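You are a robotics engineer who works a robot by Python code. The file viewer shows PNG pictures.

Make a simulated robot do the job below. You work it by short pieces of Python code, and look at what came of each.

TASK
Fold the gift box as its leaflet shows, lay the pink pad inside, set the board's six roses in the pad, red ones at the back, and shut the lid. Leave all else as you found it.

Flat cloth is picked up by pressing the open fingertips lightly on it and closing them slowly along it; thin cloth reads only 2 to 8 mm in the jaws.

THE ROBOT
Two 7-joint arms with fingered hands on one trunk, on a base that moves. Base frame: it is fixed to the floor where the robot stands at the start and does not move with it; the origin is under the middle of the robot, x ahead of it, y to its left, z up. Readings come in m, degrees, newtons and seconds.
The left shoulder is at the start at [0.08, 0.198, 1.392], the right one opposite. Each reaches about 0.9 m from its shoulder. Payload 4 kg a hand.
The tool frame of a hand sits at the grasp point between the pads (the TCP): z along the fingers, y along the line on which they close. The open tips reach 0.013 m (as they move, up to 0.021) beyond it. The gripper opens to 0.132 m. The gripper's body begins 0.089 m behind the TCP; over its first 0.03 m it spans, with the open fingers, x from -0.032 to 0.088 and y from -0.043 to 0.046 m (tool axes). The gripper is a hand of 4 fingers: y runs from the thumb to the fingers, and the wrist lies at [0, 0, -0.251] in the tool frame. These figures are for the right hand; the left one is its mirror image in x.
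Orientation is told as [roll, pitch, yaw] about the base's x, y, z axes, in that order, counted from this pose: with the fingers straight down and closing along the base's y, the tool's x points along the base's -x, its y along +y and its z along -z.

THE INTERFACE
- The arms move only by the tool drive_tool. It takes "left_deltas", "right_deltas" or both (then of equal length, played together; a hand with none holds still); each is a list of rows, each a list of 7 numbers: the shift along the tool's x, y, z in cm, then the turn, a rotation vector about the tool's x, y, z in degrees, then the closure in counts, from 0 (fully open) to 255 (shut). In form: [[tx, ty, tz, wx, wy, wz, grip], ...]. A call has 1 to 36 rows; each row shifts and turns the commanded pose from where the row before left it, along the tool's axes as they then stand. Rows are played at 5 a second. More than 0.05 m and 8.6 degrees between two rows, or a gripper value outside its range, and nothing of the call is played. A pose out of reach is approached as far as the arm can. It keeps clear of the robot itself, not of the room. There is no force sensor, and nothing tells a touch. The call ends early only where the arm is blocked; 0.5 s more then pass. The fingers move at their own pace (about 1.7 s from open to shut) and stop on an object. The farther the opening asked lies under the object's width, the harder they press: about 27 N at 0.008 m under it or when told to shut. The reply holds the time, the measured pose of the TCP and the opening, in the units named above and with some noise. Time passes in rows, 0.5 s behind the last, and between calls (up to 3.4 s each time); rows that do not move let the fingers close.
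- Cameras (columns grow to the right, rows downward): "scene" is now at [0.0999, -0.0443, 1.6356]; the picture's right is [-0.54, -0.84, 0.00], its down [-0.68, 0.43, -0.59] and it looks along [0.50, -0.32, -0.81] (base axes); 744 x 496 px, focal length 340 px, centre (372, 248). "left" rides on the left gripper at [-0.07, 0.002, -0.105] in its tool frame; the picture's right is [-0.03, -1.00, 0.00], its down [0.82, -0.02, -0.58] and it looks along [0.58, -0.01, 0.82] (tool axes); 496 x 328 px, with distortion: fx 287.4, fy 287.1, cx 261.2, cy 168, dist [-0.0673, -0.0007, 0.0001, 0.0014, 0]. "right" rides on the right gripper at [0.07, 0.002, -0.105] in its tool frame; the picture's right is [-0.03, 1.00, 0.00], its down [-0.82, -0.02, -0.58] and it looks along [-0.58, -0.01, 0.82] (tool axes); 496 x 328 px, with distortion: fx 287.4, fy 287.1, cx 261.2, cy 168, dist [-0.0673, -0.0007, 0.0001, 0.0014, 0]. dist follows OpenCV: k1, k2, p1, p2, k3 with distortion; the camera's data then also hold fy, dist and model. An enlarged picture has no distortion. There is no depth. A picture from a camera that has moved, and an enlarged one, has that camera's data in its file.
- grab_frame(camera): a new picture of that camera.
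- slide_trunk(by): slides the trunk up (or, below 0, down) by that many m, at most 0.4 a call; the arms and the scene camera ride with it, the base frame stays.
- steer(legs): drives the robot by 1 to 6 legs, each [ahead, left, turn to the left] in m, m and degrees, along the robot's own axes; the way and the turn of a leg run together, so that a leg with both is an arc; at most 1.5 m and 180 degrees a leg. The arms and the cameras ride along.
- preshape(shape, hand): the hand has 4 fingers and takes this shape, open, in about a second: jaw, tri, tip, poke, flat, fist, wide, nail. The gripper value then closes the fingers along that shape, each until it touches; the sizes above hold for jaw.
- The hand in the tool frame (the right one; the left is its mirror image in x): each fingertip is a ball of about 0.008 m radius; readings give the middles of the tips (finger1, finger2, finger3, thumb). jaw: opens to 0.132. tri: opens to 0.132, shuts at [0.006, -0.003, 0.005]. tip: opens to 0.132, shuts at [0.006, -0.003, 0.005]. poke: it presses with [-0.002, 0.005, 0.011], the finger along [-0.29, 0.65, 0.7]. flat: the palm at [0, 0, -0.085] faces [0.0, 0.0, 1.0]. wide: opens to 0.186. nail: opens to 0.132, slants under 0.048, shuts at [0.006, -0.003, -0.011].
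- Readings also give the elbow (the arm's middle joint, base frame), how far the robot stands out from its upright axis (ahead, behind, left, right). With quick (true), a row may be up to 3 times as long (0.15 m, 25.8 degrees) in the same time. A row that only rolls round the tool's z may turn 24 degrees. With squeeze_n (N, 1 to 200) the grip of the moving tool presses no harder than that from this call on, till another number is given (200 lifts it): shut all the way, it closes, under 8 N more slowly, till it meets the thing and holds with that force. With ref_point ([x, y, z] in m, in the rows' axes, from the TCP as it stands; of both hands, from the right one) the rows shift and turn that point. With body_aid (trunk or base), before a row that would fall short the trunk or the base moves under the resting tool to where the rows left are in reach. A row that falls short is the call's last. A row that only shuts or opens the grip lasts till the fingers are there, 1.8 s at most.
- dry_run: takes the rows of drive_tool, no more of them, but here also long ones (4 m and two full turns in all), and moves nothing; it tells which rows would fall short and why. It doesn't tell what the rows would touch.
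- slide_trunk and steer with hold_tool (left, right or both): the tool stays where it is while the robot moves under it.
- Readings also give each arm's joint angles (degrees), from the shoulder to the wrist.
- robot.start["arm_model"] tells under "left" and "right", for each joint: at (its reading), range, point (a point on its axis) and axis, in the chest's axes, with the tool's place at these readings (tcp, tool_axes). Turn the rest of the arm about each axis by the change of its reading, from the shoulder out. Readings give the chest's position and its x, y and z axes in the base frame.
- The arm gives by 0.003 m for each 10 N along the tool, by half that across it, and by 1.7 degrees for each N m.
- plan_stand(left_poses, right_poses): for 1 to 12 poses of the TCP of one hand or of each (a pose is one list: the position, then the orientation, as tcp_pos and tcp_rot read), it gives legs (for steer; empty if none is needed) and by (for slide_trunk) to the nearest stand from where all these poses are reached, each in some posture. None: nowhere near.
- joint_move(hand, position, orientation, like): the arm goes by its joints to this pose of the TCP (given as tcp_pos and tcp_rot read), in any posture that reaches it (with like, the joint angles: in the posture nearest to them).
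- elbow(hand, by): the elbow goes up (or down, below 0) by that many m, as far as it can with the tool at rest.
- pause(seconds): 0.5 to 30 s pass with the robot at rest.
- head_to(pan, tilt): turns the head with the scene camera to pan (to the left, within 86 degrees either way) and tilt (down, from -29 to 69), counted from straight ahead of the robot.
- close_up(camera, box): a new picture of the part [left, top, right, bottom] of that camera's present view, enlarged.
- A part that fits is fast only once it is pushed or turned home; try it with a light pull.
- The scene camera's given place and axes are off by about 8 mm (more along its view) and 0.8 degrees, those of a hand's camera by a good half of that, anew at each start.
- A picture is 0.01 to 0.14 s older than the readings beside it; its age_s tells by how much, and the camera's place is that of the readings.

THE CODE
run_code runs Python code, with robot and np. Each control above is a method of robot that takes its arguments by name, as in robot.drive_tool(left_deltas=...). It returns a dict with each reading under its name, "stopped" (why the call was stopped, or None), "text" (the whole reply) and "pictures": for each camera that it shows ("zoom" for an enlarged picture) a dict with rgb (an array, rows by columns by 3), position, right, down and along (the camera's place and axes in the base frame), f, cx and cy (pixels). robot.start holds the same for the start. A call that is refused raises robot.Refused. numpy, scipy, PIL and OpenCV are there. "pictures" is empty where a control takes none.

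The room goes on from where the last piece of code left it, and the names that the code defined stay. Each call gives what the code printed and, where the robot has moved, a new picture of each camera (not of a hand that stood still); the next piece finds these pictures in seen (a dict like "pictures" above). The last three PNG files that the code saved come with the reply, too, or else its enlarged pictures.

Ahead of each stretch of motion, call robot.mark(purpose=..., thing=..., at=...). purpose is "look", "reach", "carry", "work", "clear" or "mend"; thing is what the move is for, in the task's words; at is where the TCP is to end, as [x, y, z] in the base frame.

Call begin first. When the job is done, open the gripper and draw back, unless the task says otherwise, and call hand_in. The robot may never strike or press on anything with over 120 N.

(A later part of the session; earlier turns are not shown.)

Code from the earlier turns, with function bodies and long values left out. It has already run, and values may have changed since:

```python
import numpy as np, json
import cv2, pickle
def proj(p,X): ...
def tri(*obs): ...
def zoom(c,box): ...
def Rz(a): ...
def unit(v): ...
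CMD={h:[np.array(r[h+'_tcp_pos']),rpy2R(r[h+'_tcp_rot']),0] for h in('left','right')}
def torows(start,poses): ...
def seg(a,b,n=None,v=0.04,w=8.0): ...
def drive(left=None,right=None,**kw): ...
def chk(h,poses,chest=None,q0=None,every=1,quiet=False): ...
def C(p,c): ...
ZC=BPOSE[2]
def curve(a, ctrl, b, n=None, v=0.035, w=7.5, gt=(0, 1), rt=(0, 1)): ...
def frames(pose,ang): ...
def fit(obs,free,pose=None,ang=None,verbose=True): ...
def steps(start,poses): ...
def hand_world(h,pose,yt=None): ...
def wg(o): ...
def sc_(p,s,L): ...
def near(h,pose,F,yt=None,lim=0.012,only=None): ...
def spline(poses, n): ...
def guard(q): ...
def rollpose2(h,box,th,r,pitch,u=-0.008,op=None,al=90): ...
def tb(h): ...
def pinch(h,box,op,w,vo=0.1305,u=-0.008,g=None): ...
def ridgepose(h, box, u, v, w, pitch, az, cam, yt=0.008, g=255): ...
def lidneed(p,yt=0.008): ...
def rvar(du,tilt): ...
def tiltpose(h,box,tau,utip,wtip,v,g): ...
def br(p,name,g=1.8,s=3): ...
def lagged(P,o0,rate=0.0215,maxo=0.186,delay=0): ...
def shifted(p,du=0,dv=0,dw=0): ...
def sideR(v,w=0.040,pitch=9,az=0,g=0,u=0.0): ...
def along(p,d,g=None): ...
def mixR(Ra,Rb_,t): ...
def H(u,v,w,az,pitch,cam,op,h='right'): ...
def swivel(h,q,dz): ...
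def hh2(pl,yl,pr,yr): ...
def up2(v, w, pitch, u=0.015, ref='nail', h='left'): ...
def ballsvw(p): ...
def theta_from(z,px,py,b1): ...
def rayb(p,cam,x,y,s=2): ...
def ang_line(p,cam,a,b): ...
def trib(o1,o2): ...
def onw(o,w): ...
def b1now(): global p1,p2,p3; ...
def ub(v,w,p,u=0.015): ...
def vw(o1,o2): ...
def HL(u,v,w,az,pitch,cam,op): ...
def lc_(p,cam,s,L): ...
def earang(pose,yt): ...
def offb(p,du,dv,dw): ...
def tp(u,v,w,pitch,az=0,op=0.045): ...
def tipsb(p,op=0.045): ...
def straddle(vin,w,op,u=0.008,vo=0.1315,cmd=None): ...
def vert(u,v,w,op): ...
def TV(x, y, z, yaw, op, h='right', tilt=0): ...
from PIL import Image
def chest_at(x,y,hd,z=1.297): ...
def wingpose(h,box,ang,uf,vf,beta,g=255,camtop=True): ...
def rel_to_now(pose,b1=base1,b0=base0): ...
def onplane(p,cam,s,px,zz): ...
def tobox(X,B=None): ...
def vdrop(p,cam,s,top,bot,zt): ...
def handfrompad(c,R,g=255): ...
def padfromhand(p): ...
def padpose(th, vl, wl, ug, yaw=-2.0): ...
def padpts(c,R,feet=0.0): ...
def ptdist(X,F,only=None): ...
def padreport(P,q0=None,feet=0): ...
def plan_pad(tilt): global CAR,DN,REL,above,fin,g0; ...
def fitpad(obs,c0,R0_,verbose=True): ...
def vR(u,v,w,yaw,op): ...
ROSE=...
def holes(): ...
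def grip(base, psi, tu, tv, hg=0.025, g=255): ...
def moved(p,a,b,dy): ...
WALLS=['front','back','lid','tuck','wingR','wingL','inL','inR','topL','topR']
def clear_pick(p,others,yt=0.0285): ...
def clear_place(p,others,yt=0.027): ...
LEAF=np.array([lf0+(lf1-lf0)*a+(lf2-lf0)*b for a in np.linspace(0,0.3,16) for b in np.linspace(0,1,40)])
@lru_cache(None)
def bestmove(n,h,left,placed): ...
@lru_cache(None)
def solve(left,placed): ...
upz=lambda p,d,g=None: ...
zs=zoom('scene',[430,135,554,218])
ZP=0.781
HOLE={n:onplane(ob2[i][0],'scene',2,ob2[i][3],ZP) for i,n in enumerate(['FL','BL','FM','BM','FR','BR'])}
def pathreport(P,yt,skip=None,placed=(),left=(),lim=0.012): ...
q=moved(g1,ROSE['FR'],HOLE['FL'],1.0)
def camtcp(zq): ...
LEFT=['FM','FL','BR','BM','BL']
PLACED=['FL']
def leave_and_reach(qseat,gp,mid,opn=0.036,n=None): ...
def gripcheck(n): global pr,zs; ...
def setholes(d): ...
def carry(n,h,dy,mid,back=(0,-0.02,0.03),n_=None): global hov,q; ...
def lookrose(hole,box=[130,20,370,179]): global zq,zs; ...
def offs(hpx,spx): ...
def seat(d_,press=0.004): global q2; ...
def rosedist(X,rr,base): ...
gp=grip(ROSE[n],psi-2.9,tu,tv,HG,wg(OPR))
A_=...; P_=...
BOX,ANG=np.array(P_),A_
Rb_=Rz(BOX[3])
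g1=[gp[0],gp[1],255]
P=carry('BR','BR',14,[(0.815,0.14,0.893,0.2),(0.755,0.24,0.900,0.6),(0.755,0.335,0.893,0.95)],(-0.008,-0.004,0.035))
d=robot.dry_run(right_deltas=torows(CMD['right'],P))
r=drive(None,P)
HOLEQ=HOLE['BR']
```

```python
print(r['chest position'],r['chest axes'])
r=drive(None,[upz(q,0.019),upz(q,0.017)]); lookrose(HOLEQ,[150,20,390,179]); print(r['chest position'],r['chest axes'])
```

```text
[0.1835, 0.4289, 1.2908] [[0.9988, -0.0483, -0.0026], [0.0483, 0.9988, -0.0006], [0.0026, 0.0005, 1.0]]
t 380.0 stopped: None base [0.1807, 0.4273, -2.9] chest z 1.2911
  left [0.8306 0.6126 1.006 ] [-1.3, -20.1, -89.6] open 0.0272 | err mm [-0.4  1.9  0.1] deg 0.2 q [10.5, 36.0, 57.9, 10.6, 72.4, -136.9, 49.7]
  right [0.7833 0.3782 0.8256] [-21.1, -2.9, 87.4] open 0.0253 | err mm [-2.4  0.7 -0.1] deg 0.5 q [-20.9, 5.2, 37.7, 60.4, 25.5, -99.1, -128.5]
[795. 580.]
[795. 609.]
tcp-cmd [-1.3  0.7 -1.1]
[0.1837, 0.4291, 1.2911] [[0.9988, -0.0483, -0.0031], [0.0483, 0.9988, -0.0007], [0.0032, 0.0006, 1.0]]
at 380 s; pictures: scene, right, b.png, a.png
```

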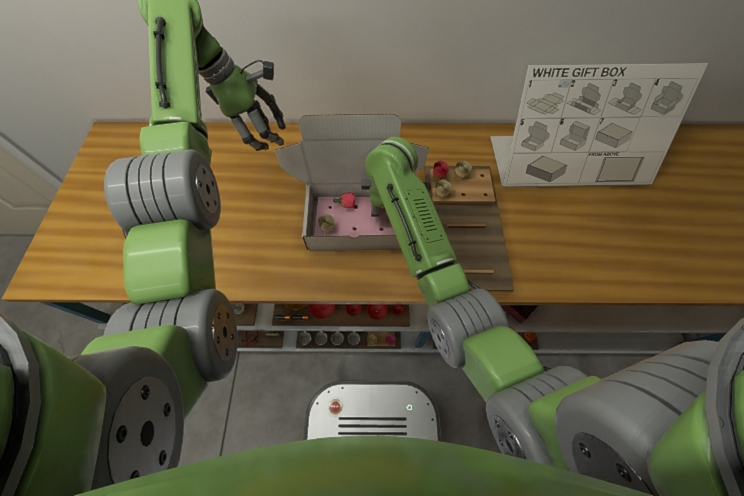

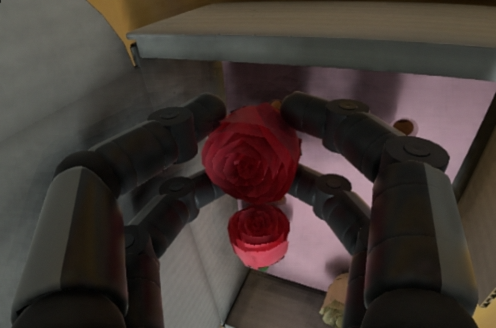

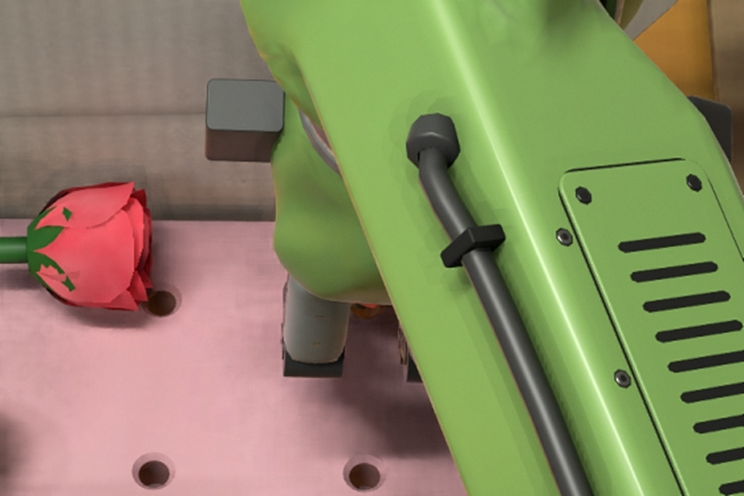

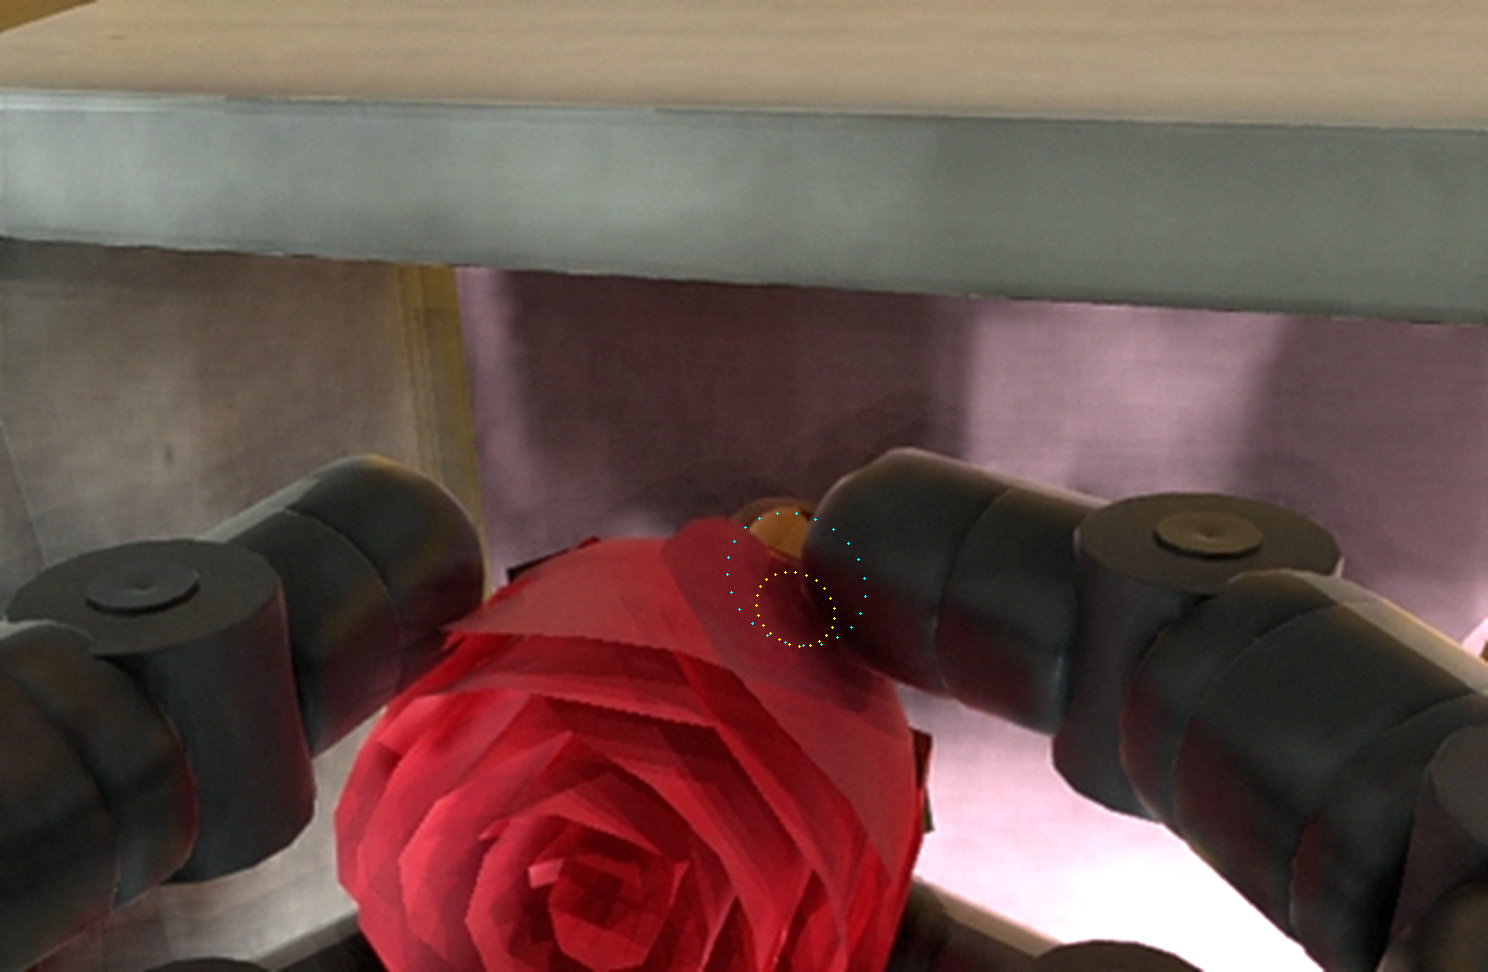

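```python
qa=[q[0]+np.array([0.0003,-0.001,0]),q[1],255]; q2=[qa[0]+np.array([-0.003,0,0]),q[1],255]
P=[upz(qa,0.012),upz(qa,0.007),[(qa[0]+q2[0])/2+[0,0,0.004],q[1],255],upz(q2,0.001),upz(q2,-0.0035)]
r=drive(None,P); print(r['right_fingertips']); lookrose(HOLEQ,[150,20,390,179])
```

```text
t 381.5 stopped: None base [0.1807, 0.4273, -2.9] chest z 1.2923
  left [0.8305 0.6123 1.006 ] [-1.3, -20.1, -89.6] open 0.0272 | err mm [-0.5  1.6  0.1] deg 0.2 q [10.5, 36.0, 57.8, 10.6, 72.3, -136.9, 49.6]
  right [0.7823 0.3798 0.8067] [-21.2, -2.8, 87.3] open 0.0259 | err mm [-0.7  3.3  1.5] deg 0.7 q [-21.0, 5.6, 35.6, 59.4, 23.9, -95.5, -129.8]
[[0.0175, 0.0193, 0.0042], [-0.0189, 0.0186, 0.0042], [-0.0178, -0.0182, 0.0055], [0.0184, -0.0188, 0.0042]]
[720. 668.]
[797. 605.]
tcp-cmd [0.2 1.6 1.5]
at 382 s; pictures: scene, right, b.png, a.png
```

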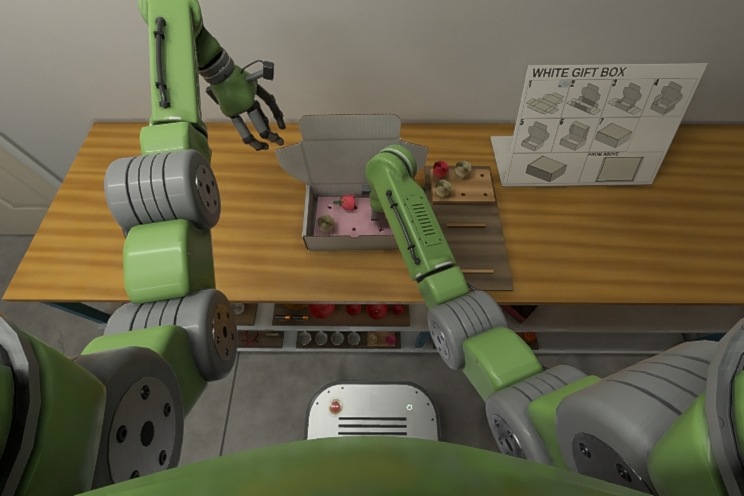

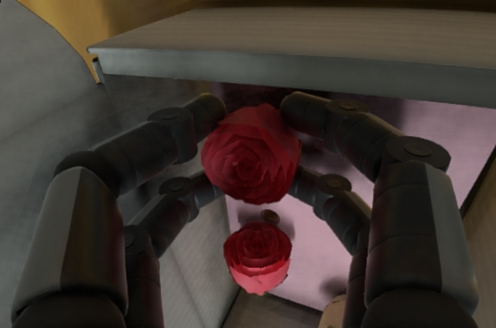

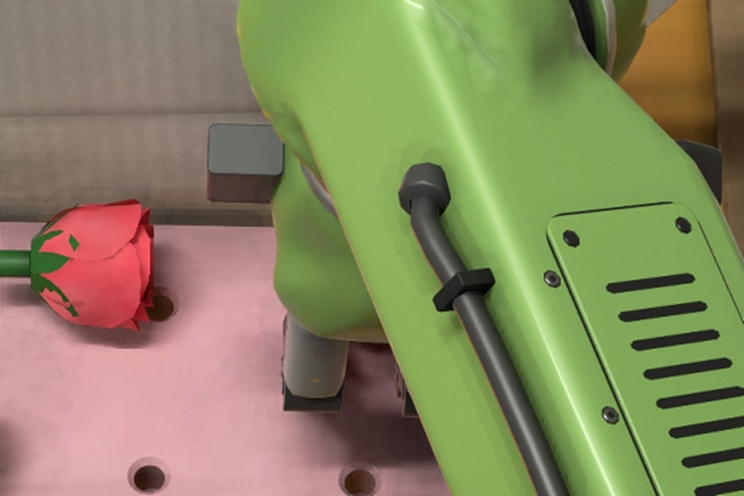

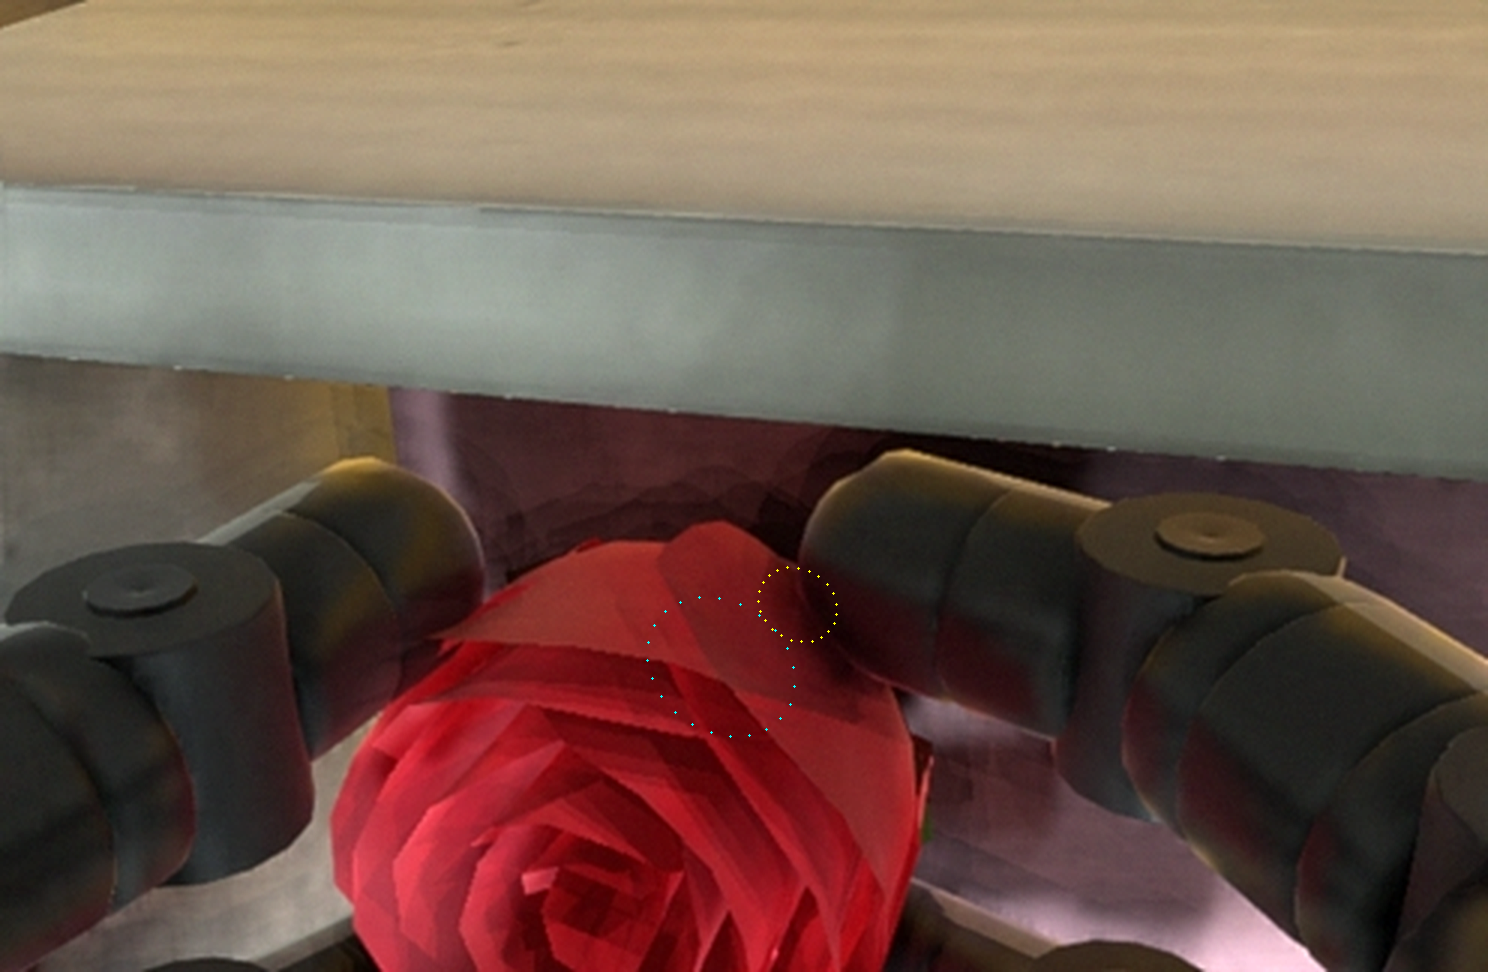

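```python
def release(qseat,opn=0.042,top=0.052):
    o0=upz(qseat,-0.0015,255); o1=upz(qseat,-0.0015,wg(opn))
    return [upz(qseat,-0.0015,wg(opn)),o1,o1]+[upz(o1,d) for d in(0.005,0.013,0.024,0.037,top)]
P=release(q2); robot.mark(purpose='clear',thing='red rose',at=[float(x) for x in P[-1][0]])
r=drive(None,P)
pr=robot.grab_frame(camera='right')['pictures']['right']; br(pr,'b.png',1.8,3)
zs=zoom('scene',[280,150,430,260]); br(zs,'a.png',1.2,2)
```

```text
t 383.8 stopped: None base [0.1807, 0.4273, -2.9] chest z 1.2919
  left [0.8313 0.6141 1.0058] [-1.4, -20.1, -89.6] open 0.0272 | err mm [ 0.3  3.4 -0.1] deg 0.2 q [10.5, 36.0, 57.9, 10.6, 72.4, -136.9, 49.7]
  right [0.782  0.3797 0.8601] [-21.1, -2.9, 87.4] open 0.0417 | err mm [-1.   3.2  0.9] deg 0.5 q [-21.0, 4.1, 42.3, 61.8, 28.5, -105.7, -125.8]
at 384 s; pictures: scene, right, b.png, a.png
```

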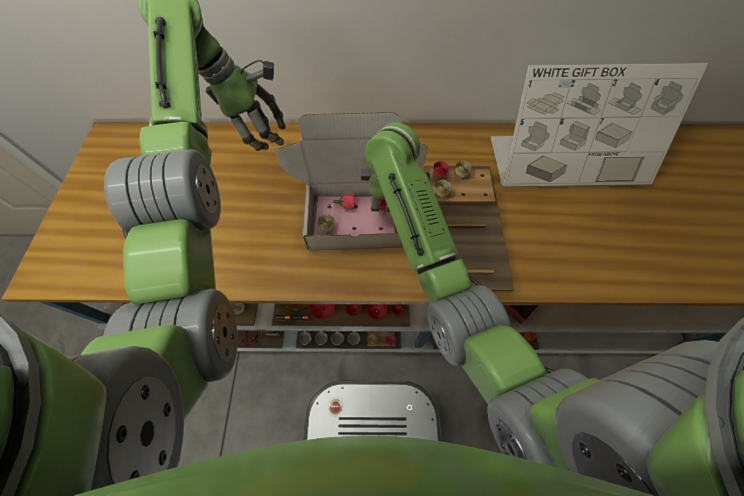

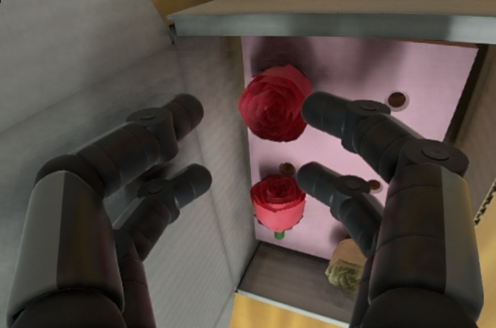

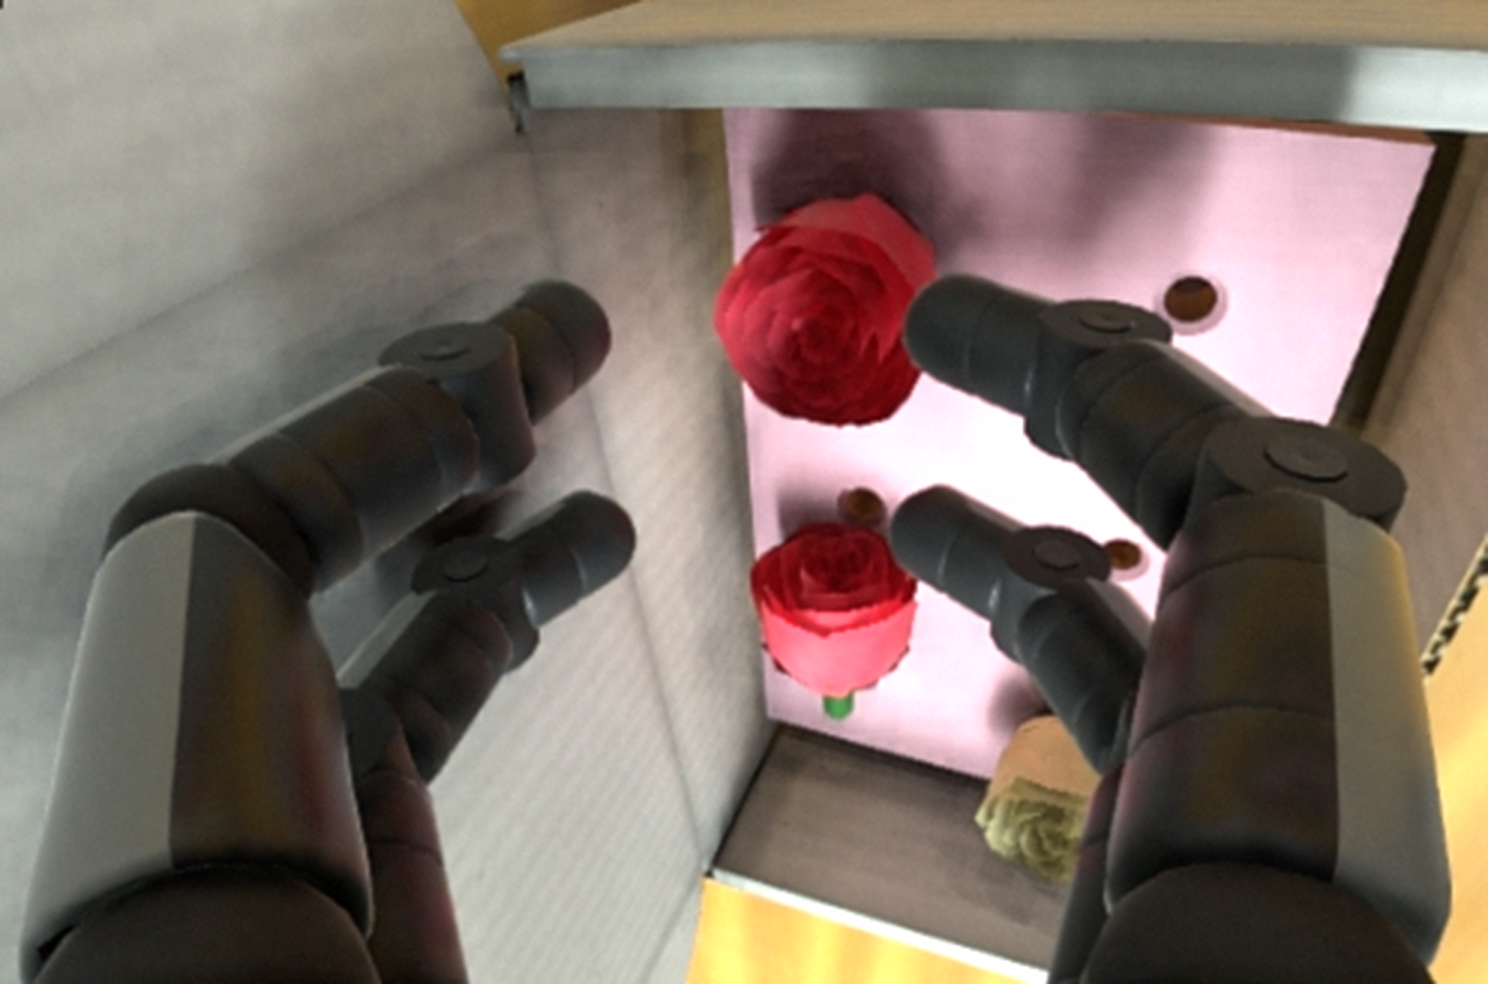

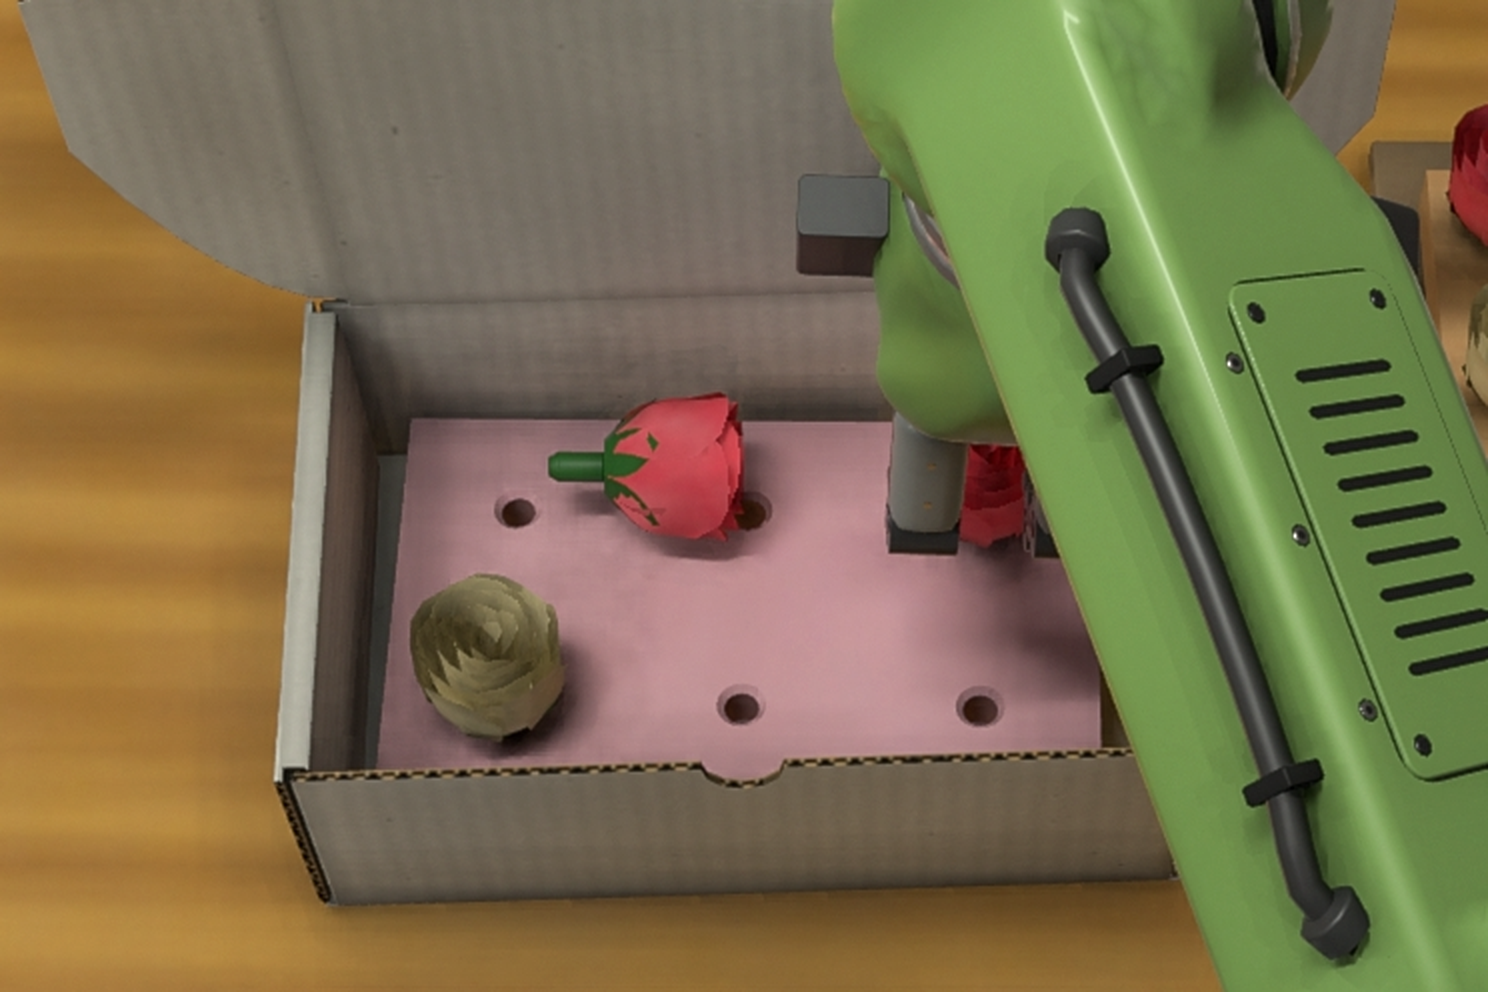

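```python
PLACED.append('BR')
setholes({'BL':(517,510),'BM':(749,511),'FM':(741,705),'FR':(980,706)})
HOLE['BR']=HOLE['BM']+HOLE['FR']-HOLE['FM']; HOLE['FL']=HOLE['FM']+HOLE['BL']-HOLE['BM']
P_,A_=fit(sc_(zs,2,[((327,907),'base',(-0.0775,0.121)),((1170,879),'base',(-0.0775,-0.121),(-0.0775,0.121)),((294,777),'front',(-0.149,0.1175)),((1120,752),'front',(-0.149,-0.1175),(-0.149,0.1175)),((701,765),'front',(-0.149,0.011)),((784,762),'front',(-0.149,-0.011)),((390,455),'base',(0.0745,0.1),(0.0745,-0.1)),((326,302),'back',(0.15,0.1175))]),['x','y','yaw','front','back'],BOX,ANG)
BOX,ANG=np.array(P_),A_; Rb_=Rz(BOX[3]); F=frames(BOX,ANG)
print({k:np.round(tobox(v),4) for k,v in HOLE.items()})
for n_,px in{'tip':(550,466),'base':(605,467),'top':(738,467)}.items(): print(n_,np.round(tobox(onplane(zs,'scene',2,px,ZP+0.0185)),4))
X,e=tri((C(pr,'right'),838/3,711/3),(C(zs,'scene'),555/2,466/2)); print(np.round(tobox(X),4),e)
X,e=tri((C(pr,'right'),838/3,562/3),(C(zs,'scene'),738/2,467/2)); print(np.round(tobox(X),4),e)
for n_,px in{'pad FR':(1434,144),'pad back':(726,120),'pad BL':(767,717)}.items(): print(n_,np.round(tobox(onplane(pr,'right',3,px,ZP)),4))
print('wall',np.round(tobox(onplane(pr,'right',3,(660,115),ZC)),4),np.round(tobox(onplane(pr,'right',3,(1467,140),ZC)),4))
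```

```text
BL [0.8 1.1 0. ] BM [ 0.8  0.7 -0. ] FM [ 0.7  0.5 -0. ] FR [1.1 0.4 0. ] 
{'x': np.float64(753.0), 'y': np.float64(447.4), 'yaw': np.float64(-0.8), 'front': np.float64(89.4), 'back': np.float64(89.8)} res mm [ 0.2 -0.8  0.2 -0.  -0.2  0.2  0.3 -0.   0.5  0.2 -0.6 -0.6 -0.3]
{'FL': array([-0.0255,  0.0709,  0.0191]), 'BL': array([0.0403, 0.0679, 0.0191]), 'FM': array([-0.0281,  0.0028,  0.0191]), 'BM': array([ 0.0377, -0.0002,  0.0191]), 'FR': array([-0.0306, -0.0651,  0.0191]), 'BR': array([ 0.0352, -0.068 ,  0.0191])}
tip [0.0427 0.0564 0.0376]
base [0.0418 0.0405 0.0376]
top [0.0406 0.0022 0.0376]
[0.039  0.0544 0.0432] [0.00020485758020011345, 0.00020485758020016322]
[0.0392 0.0019 0.0387] [0.0005325548332947911, 0.0005325548332948408]
pad FR [-0.0632 -0.0989  0.0191]
pad back [ 0.0657 -0.0984  0.0191]
pad BL [0.0748 0.0998 0.0191]
wall [ 0.0919 -0.0946  0.    ] [-0.0737 -0.0953  0.    ]
at 384 s; pictures: none, as the robot has not moved
```

```python
LB=BOX[:3]+Rb_@np.array([0.0405,0.0405,0.0385]); LAX=Rb_@unit(np.array([-0.03,-1,0]))   # base of the lying head, axis toward its top
def lying_grip(alpha,roll,hmid=0.020,du=-0.0045,dw=0.004,g=255):
    e_u=np.cross(LAX,[0,0,1])*-1; 
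    if e_u[0]<0: e_u=-e_u
    upv=np.cos(np.radians(roll))*np.array([0,0,1.])-np.sin(np.radians(roll))*e_u
    b=np.cos(np.radians(alpha))*upv+np.sin(np.radians(alpha))*LAX; zz=-b; x=unit(LAX-b*(LAX@b))
    R=np.stack([x,np.cross(zz,x),zz],1); ce=LB+LAX*hmid+e_u*du+np.array([0,0,dw])
    return [ce-0.0045*zz,R,g]
for al,ro,dw in((15,20,0.004),(15,24,0.006),(18,22,0.006)):
    p=lying_grip(al,ro,dw=dw)
    for yt in(0.0265,0.028):
        X,rr,H=hand_world('right',p,yt)
        print(al,ro,yt,clear_place(p,PLACED,yt),'pad %.4f'%((X[:,2]-rr).min()-ZP-0.0005),np.round([tobox(x) for x in X[[0,9,18,27]]],3).tolist())
p=lying_grip(15,21,dw=0.005); q0=chk('right',seg(CMD['right'],p),quiet=True)[-1][0]; print(np.round(q0))
def upright(p,az,hole,hb):
    # rose upright over the hole, its base hb above it; hand comes from azimuth az (0: from the robot, + from its left)
    b=-p[1][:,2]; e1=unit(b-LAX*(b@LAX)); M0=np.stack([LAX,e1,np.cross(LAX,e1)],1)
    f1=np.array([-np.cos(np.radians(az)),np.sin(np.radians(az)),0]); M1=np.stack([np.array([0,0,1.]),f1,np.cross([0,0,1.],f1)],1); Rr=M1@M0.T
    base=LB+(p[0]+0.0045*p[1][:,2]-LB-LAX*((p[0]+0.0045*p[1][:,2]-LB)@LAX))
    return [hole+np.array([0,0,hb])+Rr@(p[0]-base),Rr@p[1],255]
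for hn in('FR','FM'):
  for az in(-30,0,20,40):
    e=upright(p,az,ROSE[hn],0.008); up1=upz(p,0.09); m=[np.array([0.75,0.25,0.92]),mixR(p[1],e[1],0.5),255]
    Pq=spline([p,up1,m,upz(e,0.05),e],None); o=chk('right',Pq,quiet=True,q0=q0); X,rr,_=hand_world('right',e,0.027)
    print(hn,az,len(Pq),np.round(o[-1][0]),'e %.1f maxdq %.0f g %.2f'%(max(x[1] for x in o)*1000,max(x[5] for x in o),max(guard(x[0]) for x in o)),'roses %.3f'%min(rosedist(X,rr,ROSE[k]) for k in LEFT),'low %.3f'%((X[:,2]-rr).min()),'box',clear_place(e,[],0.027)[0].round(3),'leaf %.3f'%(np.linalg.norm(X[:,None]-LEAF[None],axis=2)-rr[:,None]).min())
```

```text
15 20 0.0265 (np.float64(0.002311527166716249), 'back') pad 0.0008 [[0.059, 0.037, 0.056], [0.009, 0.039, 0.038], [0.061, 0.002, 0.047], [0.012, 0.004, 0.029]]
15 20 0.028 (np.float64(0.0011982743955463414), 'back') pad 0.0002 [[0.061, 0.037, 0.056], [0.008, 0.039, 0.037], [0.063, 0.002, 0.048], [0.01, 0.004, 0.029]]
15 24 0.0265 (np.float64(0.004305804845432165), 'lid') pad 0.0012 [[0.058, 0.037, 0.06], [0.01, 0.039, 0.038], [0.061, 0.002, 0.051], [0.013, 0.004, 0.03]]
15 24 0.028 (np.float64(0.0032344752479051657), 'lid') pad 0.0005 [[0.06, 0.037, 0.06], [0.008, 0.039, 0.037], [0.062, 0.002, 0.052], [0.011, 0.004, 0.029]]
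18 22 0.0265 (np.float64(0.002852496349167351), 'back') pad 0.0011 [[0.058, 0.037, 0.06], [0.009, 0.039, 0.04], [0.062, 0.003, 0.049], [0.012, 0.004, 0.029]]
18 22 0.028 (np.float64(0.0017536977281526617), 'back') pad 0.0005 [[0.06, 0.037, 0.06], [0.008, 0.039, 0.039], [0.063, 0.003, 0.05], [0.011, 0.004, 0.029]]
[ -24.   11.   32.   55.   31.  -87. -134.]
FR -30 23 [  15.   27.  -12.  139.  103. -163. -171.] e 284.2 maxdq 55 g 0.07 roses 0.056 low 0.787 box 0.16 leaf 0.051
FR 0 20 [  20.    8.  -15.   89. -117.   27. -171.] e 63.2 maxdq 85 g 0.08 roses 0.042 low 0.787 box 0.146 leaf 0.060
FR 20 19 [   5.   13.  -25.   89.  -89.  -13. -171.] e 45.5 maxdq 29 g 0.09 roses 0.036 low 0.787 box 0.123 leaf 0.068
FR 40 18 [  -7.  -13.   54.   27.  -78.  -49. -151.] e 0.0 maxdq 36 g 0.07 roses 0.023 low 0.787 box 0.042 leaf 0.076
FM -30 23 [   6.   26.  -12.  140.   97. -163. -171.] e 271.8 maxdq 55 g 0.07 roses 0.009 low 0.787 box 0.108 leaf 0.086
FM 0 20 [  10.    9.  -22.   95. -126.   17. -155.] e 58.9 maxdq 77 g 0.08 roses 0.005 low 0.787 box 0.097 leaf 0.103
FM 20 19 [  -6.   13.  -25.   90.  -80.  -26. -171.] e 38.4 maxdq 30 g 0.10 roses -0.007 low 0.787 box 0.076 leaf 0.109
FM 40 18 [ -16.   -7.   40.   39.  -69.  -59. -154.] e 0.0 maxdq 26 g 0.07 roses -0.020 low 0.787 box 0.008 leaf 0.118
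at 384 s; pictures: none, as the robot has not moved
```

```python
pg=lying_grip(15,23,dw=0.0055,du=-0.005)
for az in(40,46):
    e=upright(pg,az,ROSE['FR'],0.008); up1=upz(pg,0.075); up1[0]=up1[0]+np.array([-0.012,0,0])
    m=[np.array([0.745,0.30,0.915]),mixR(pg[1],e[1],0.35),255]; m2=[np.array([0.785,0.14,0.895]),mixR(pg[1],e[1],0.85),255]
    Pq=spline([pg,up1,m,m2,upz(e,0.03)],None); print('az',az); o=chk('right',Pq,quiet=True,q0=q0)
    for a,x in zip(Pq,o):
        X,rr,_=hand_world('right',a,0.026); print(np.round(a[0],3),np.round(x[0]).astype(int),'e%.1f dq%.0f'%(x[1]*1000,x[5]),{k:v[0] for k,v in near('right',a,F,0.026,0.03,WALLS).items()},'rose %.3f'%min(rosedist(X,rr,ROSE[k]) for k in LEFT))
    d=robot.dry_run(right_deltas=torows(CMD['right'],seg(CMD['right'],pg)+Pq+[e])); print(d['text'][:300])
```

```text
az 40
[0.781 0.466 0.854] [ -25    6   38   61   33  -94 -130] e0.0 dq7 {'back': 21, 'lid': 11} rose 0.167
[0.775 0.466 0.883] [ -25    5   42   63   35 -100 -127] e0.0 dq6 {'lid': 18} rose 0.188
[0.768 0.456 0.894] [ -27    3   45   64   32 -105 -126] e0.0 dq5 {'lid': 25} rose 0.201
[0.76  0.423 0.903] [ -26    0   47   68   30 -110 -129] e0.0 dq5 {} rose 0.185
[0.753 0.379 0.91 ] [ -24   -4   49   73   27 -113 -134] e0.0 dq5 {} rose 0.153
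[0.747 0.335 0.914] [ -22   -8   49   77   23 -114 -140] e0.0 dq6 {} rose 0.126
[0.745 0.299 0.915] [ -20  -10   48   80   18 -113 -147] e0.0 dq7 {} rose 0.110
[0.746 0.272 0.915] [ -20  -11   47   82   12 -110 -153] e0.0 dq6 {} rose 0.102
[0.75  0.248 0.913] [ -19  -12   45   84    5 -105 -159] e0.0 dq7 {} rose 0.093
[0.755 0.224 0.911] [ -18  -13   42   84   -2 -100 -165] e0.0 dq7 {} rose 0.081
[0.762 0.202 0.909] [ -17  -13   40   84   -9  -94 -171] e0.0 dq7 {} rose 0.071
[0.769 0.18  0.905] [ -15  -30   75   52  -24  -76 -171] e0.0 dq35 {} rose 0.063
[0.778 0.159 0.9  ] [ -14  -32   80   42  -34  -67 -171] e0.0 dq11 {} rose 0.058
[0.786 0.138 0.894] [ -12  -30   77   39  -44  -61 -171] e0.0 dq10 {} rose 0.058
[0.796 0.118 0.874] [ -10  -25   69   37  -56  -55 -168] e0.0 dq12 {} rose 0.046
[0.808 0.099 0.844] [  -7  -17   57   35  -71  -49 -160] e0.0 dq15 {} rose 0.027
every row is in reach
right fingertips at the last pose, as now bent (base frame): [[0.795, 0.071, 0.831], [0.788, 0.077, 0.796], [0.826, 0.122, 0.796], [0.834, 0.115, 0.832]]
az 46
[0.781 0.466 0.853] [ -25    6   38   61   33  -94 -130] e0.0 dq7 {'back': 20, 'lid': 11} rose 0.167
[0.775 0.466 0.883] [ -25    5   42   63   35 -100 -127] e0.0 dq6 {'lid': 18} rose 0.187
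[0.769 0.456 0.894] [ -27    4   45   64   32 -105 -126] e0.0 dq5 {'lid': 25} rose 0.201
[0.761 0.424 0.903] [ -27    0   47   67   30 -110 -128] e0.0 dq5 {} rose 0.186
[0.753 0.38  0.91 ] [ -25   -4   49   71   27 -114 -132] e0.0 dq4 {} rose 0.154
[0.747 0.335 0.914] [ -22   -7   50   75   24 -116 -137] e0.0 dq6 {} rose 0.127
[0.745 0.3   0.915] [ -21   -9   49   78   19 -115 -143] e0.0 dq6 {} rose 0.112
[0.746 0.273 0.915] [ -20  -10   47   80   12 -113 -149] e0.0 dq6 {} rose 0.103
[0.75  0.248 0.913] [ -19  -10   45   81    5 -109 -155] e0.0 dq7 {} rose 0.093
[0.755 0.224 0.911] [ -19  -11   43   81   -2 -104 -160] e0.0 dq7 {} rose 0.080
[0.762 0.202 0.909] [ -18  -10   41   81   -9  -98 -166] e0.0 dq8 {} rose 0.070
[0.769 0.18  0.905] [ -17  -10   38   80  -17  -92 -170] e0.0 dq8 {} rose 0.063
[0.777 0.159 0.9  ] [ -15  -17   51   66  -28  -82 -171] e0.0 dq14 {} rose 0.058
[0.786 0.138 0.894] [ -14  -19   55   57  -38  -73 -171] e0.0 dq10 {} rose 0.058
[0.796 0.118 0.875] [ -12  -15   49   53  -49  -66 -169] e0.0 dq11 {} rose 0.044
[0.808 0.099 0.844] [  -9   -7   39   48  -63  -60 -162] e0.0 dq14 {} rose 0.024
every row is in reach
right fingertips at the last pose, as now bent (base frame): [[0.792, 0.073, 0.832], [0.786, 0.08, 0.797], [0.829, 0.12, 0.797], [0.835, 0.112, 0.832]]
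at 384 s; pictures: scene
```

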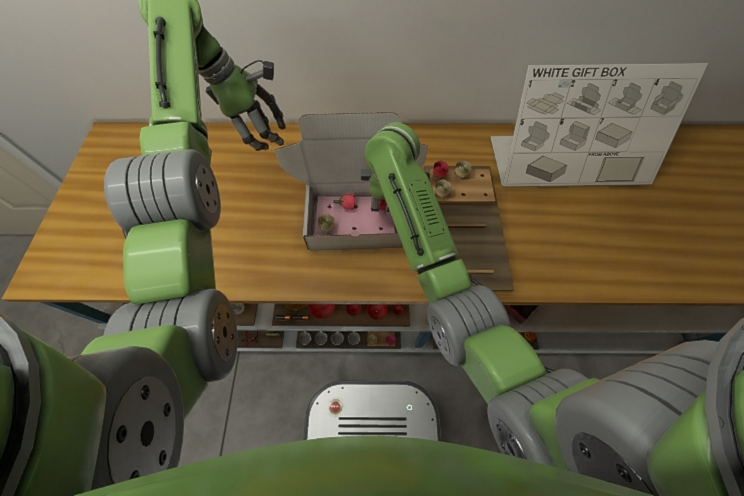

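```python
pg[2]=wg(0.040); hv=upz(pg,0.034); hv[0]=hv[0]+np.array([-0.002,0,0])
P=curve(CMD['right'],[hv[0]+np.array([0,-0.01,0.022])],hv,n=5)+[upz(hv,-0.002)]
pathreport(P,0.027,placed=PLACED,lim=0.012)
robot.mark(purpose='mend',thing='red rose',at=[float(x) for x in pg[0]])
r=drive(None,P)
pr=robot.grab_frame(camera='right')['pictures']['right']
def cyl(im,p,cam,base,ax,s,col=(0,255,255)):
    e1=unit(np.cross(ax,[0.1,0.2,1])); e2=np.cross(ax,e1)
    for h_,rad in((-0.0155,0.004),(0,0.004),(0.036,0.0205)):
        uv=proj(C(p,cam),[base+ax*h_+rad*(e1*np.cos(t)+e2*np.sin(t)) for t in np.linspace(0,2*np.pi,30)])*s
        cv2.polylines(im,[uv.astype(np.int32)],True,col,1,cv2.LINE_AA)
def showcyl(p,cam,base,ax,name,s=3,g=1.8):
    im=np.clip(np.array(Image.fromarray(p['rgb']).resize((p['rgb'].shape[1]*s,p['rgb'].shape[0]*s),Image.LANCZOS))*g,0,255).astype(np.uint8); cyl(im,p,cam,base,ax,s); Image.fromarray(im).save(name)
showcyl(pr,'right',LB,LAX,'a.png'); print(camtcp(zoom('right',[100,50,400,250]))-CMD['right'][0]); print(tb('right'))
```

```text
0 [0.783 0.391 0.86 ] [ -21    5   42   62   30 -104 -128] e0.0 g0.03 {'lid': 8} rose 0.017 hh 0.17
1 [0.784 0.412 0.861] [ -22    5   41   61   31 -102 -128] e0.0 g0.03 {'lid': 8} rose 0.019 hh 0.15
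2 [0.784 0.436 0.859] [ -24    6   40   61   31  -99 -128] e0.0 g0.04 {'lid': 8} rose 0.028 hh 0.14
3 [0.784 0.456 0.854] [ -25    7   38   60   31  -96 -129] e0.0 g0.05 {'lid': 7} rose 0.032 hh 0.13
4 [0.784 0.466 0.844] [ -25    7   37   60   32  -92 -131] e0.0 g0.05 {'back': 11, 'lid': 7} rose 0.021 hh 0.12
5 [0.784 0.466 0.842] [ -25    7   37   60   32  -91 -131] e0.0 g0.05 {'back': 10, 'lid': 7} rose 0.020 hh 0.13
t 385.9 stopped: None base [0.1807, 0.4273, -2.9] chest z 1.2919
  left [0.8312 0.6142 1.0058] [-1.3, -20.1, -89.6] open 0.0272 | err mm [ 0.2  3.5 -0.1] deg 0.2 q [10.5, 36.0, 57.9, 10.6, 72.4, -136.9, 49.7]
  right [0.7832 0.4682 0.8411] [-23.9, -13.7, 93.2] open 0.0424 | err mm [-1.2  1.7 -0.8] deg 0.4 q [-25.5, 6.7, 37.1, 59.9, 31.1, -91.4, -130.5]
[-0.0003  0.0013 -0.0006]
[[0.0074 0.0063 0.0594]
 [0.0042 0.0412 0.0679]
 [0.057  0.0386 0.0908]
 [0.0591 0.0031 0.081 ]]
at 386 s; pictures: scene, right, a.png
```

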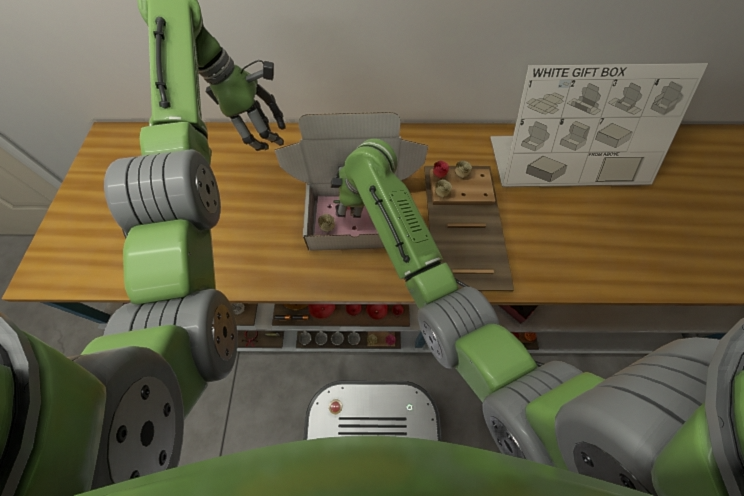

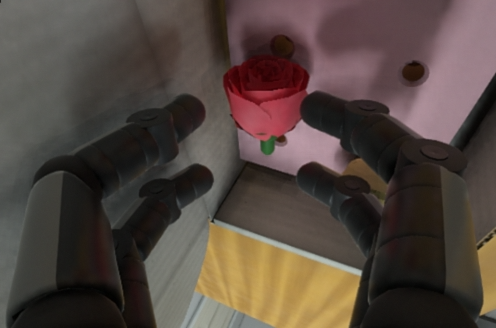

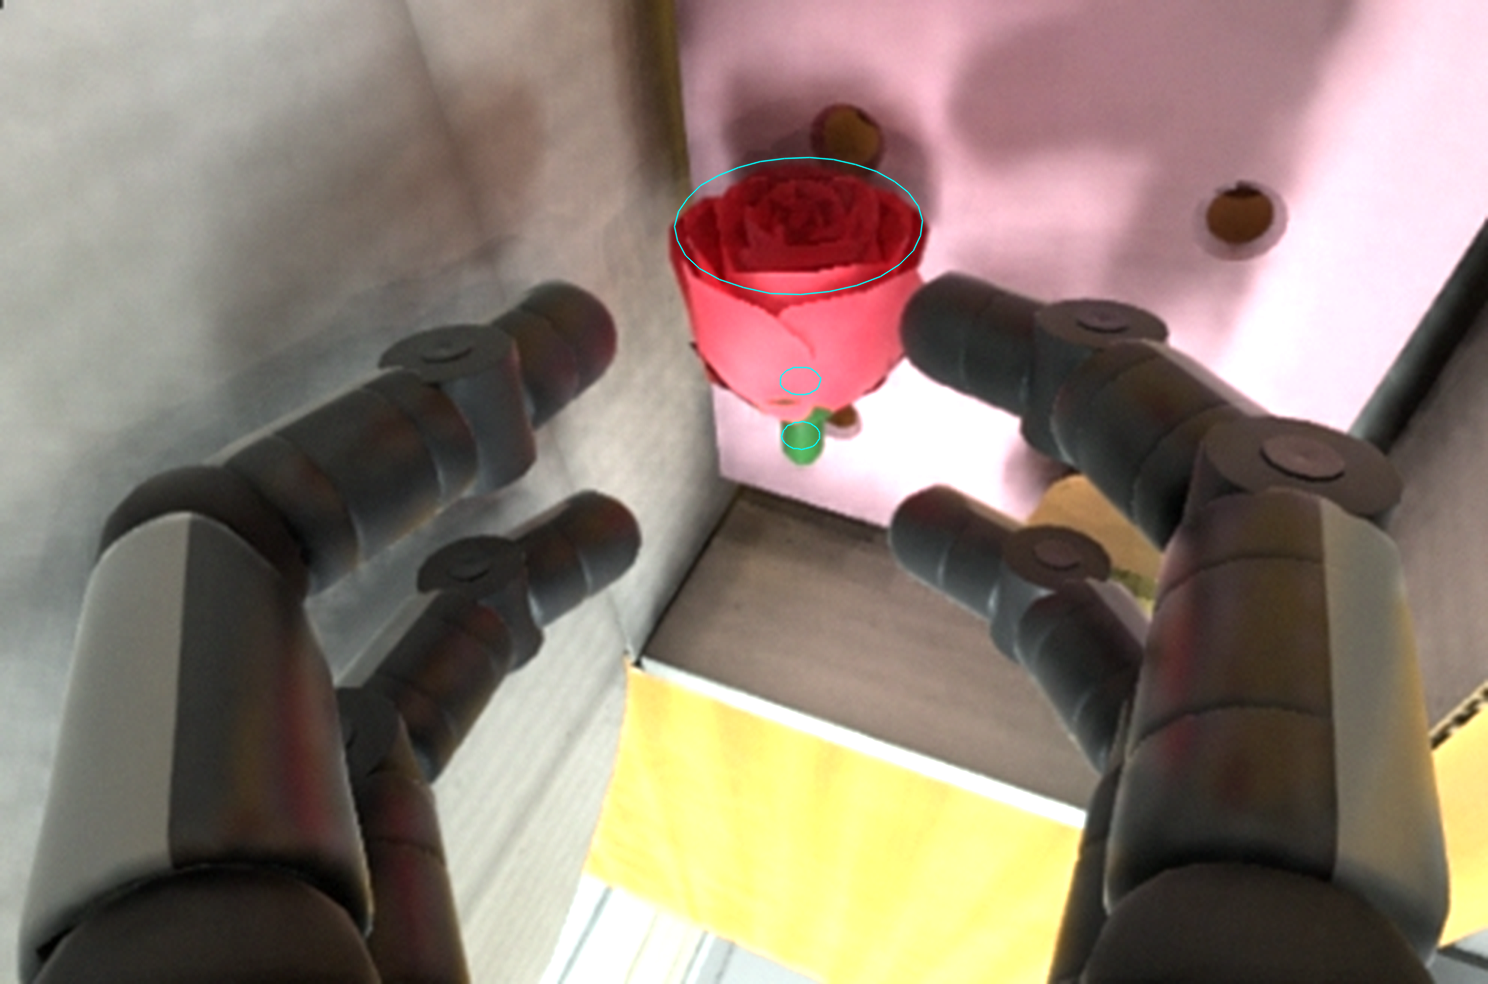

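```python
pg=lying_grip(15,23,dw=0.0058,du=-0.0025,g=wg(0.040)); pg[0]=pg[0]+np.array([0.0003,-0.0012,0])
P=[upz(pg,d) for d in(0.026,0.018,0.011,0.005,0.001,0)]+[[pg[0],pg[1],255]]
r=drive(None,P); print(r['right_fingertips']); print(tb('right'))
pr=robot.grab_frame(camera='right')['pictures']['right']; showcyl(pr,'right',LB,LAX,'a.png')
```

```text
t 388.6 stopped: None base [0.1807, 0.4273, -2.9] chest z 1.2919
  left [0.8312 0.6141 1.0058] [-1.3, -20.1, -89.6] open 0.0272 | err mm [ 0.2  3.4 -0.1] deg 0.2 q [10.5, 36.0, 57.9, 10.6, 72.4, -136.9, 49.7]
  right [0.7888 0.466  0.8102] [-23.9, -13.6, 93.3] open 0.016 | err mm [-0.4  0.8  0. ] deg 0.3 q [-25.1, 8.8, 33.0, 57.1, 28.8, -85.1, -133.8]
[[0.0177, 0.0227, 0.0064], [-0.0179, 0.0236, 0.0063], [-0.0177, -0.024, 0.0059], [0.0187, -0.0104, 0.0066]]
[[0.0184 0.0042 0.0295]
 [0.0151 0.0387 0.0376]
 [0.0587 0.037  0.0567]
 [0.049  0.0023 0.0421]]
at 389 s; pictures: scene, right, a.png
```

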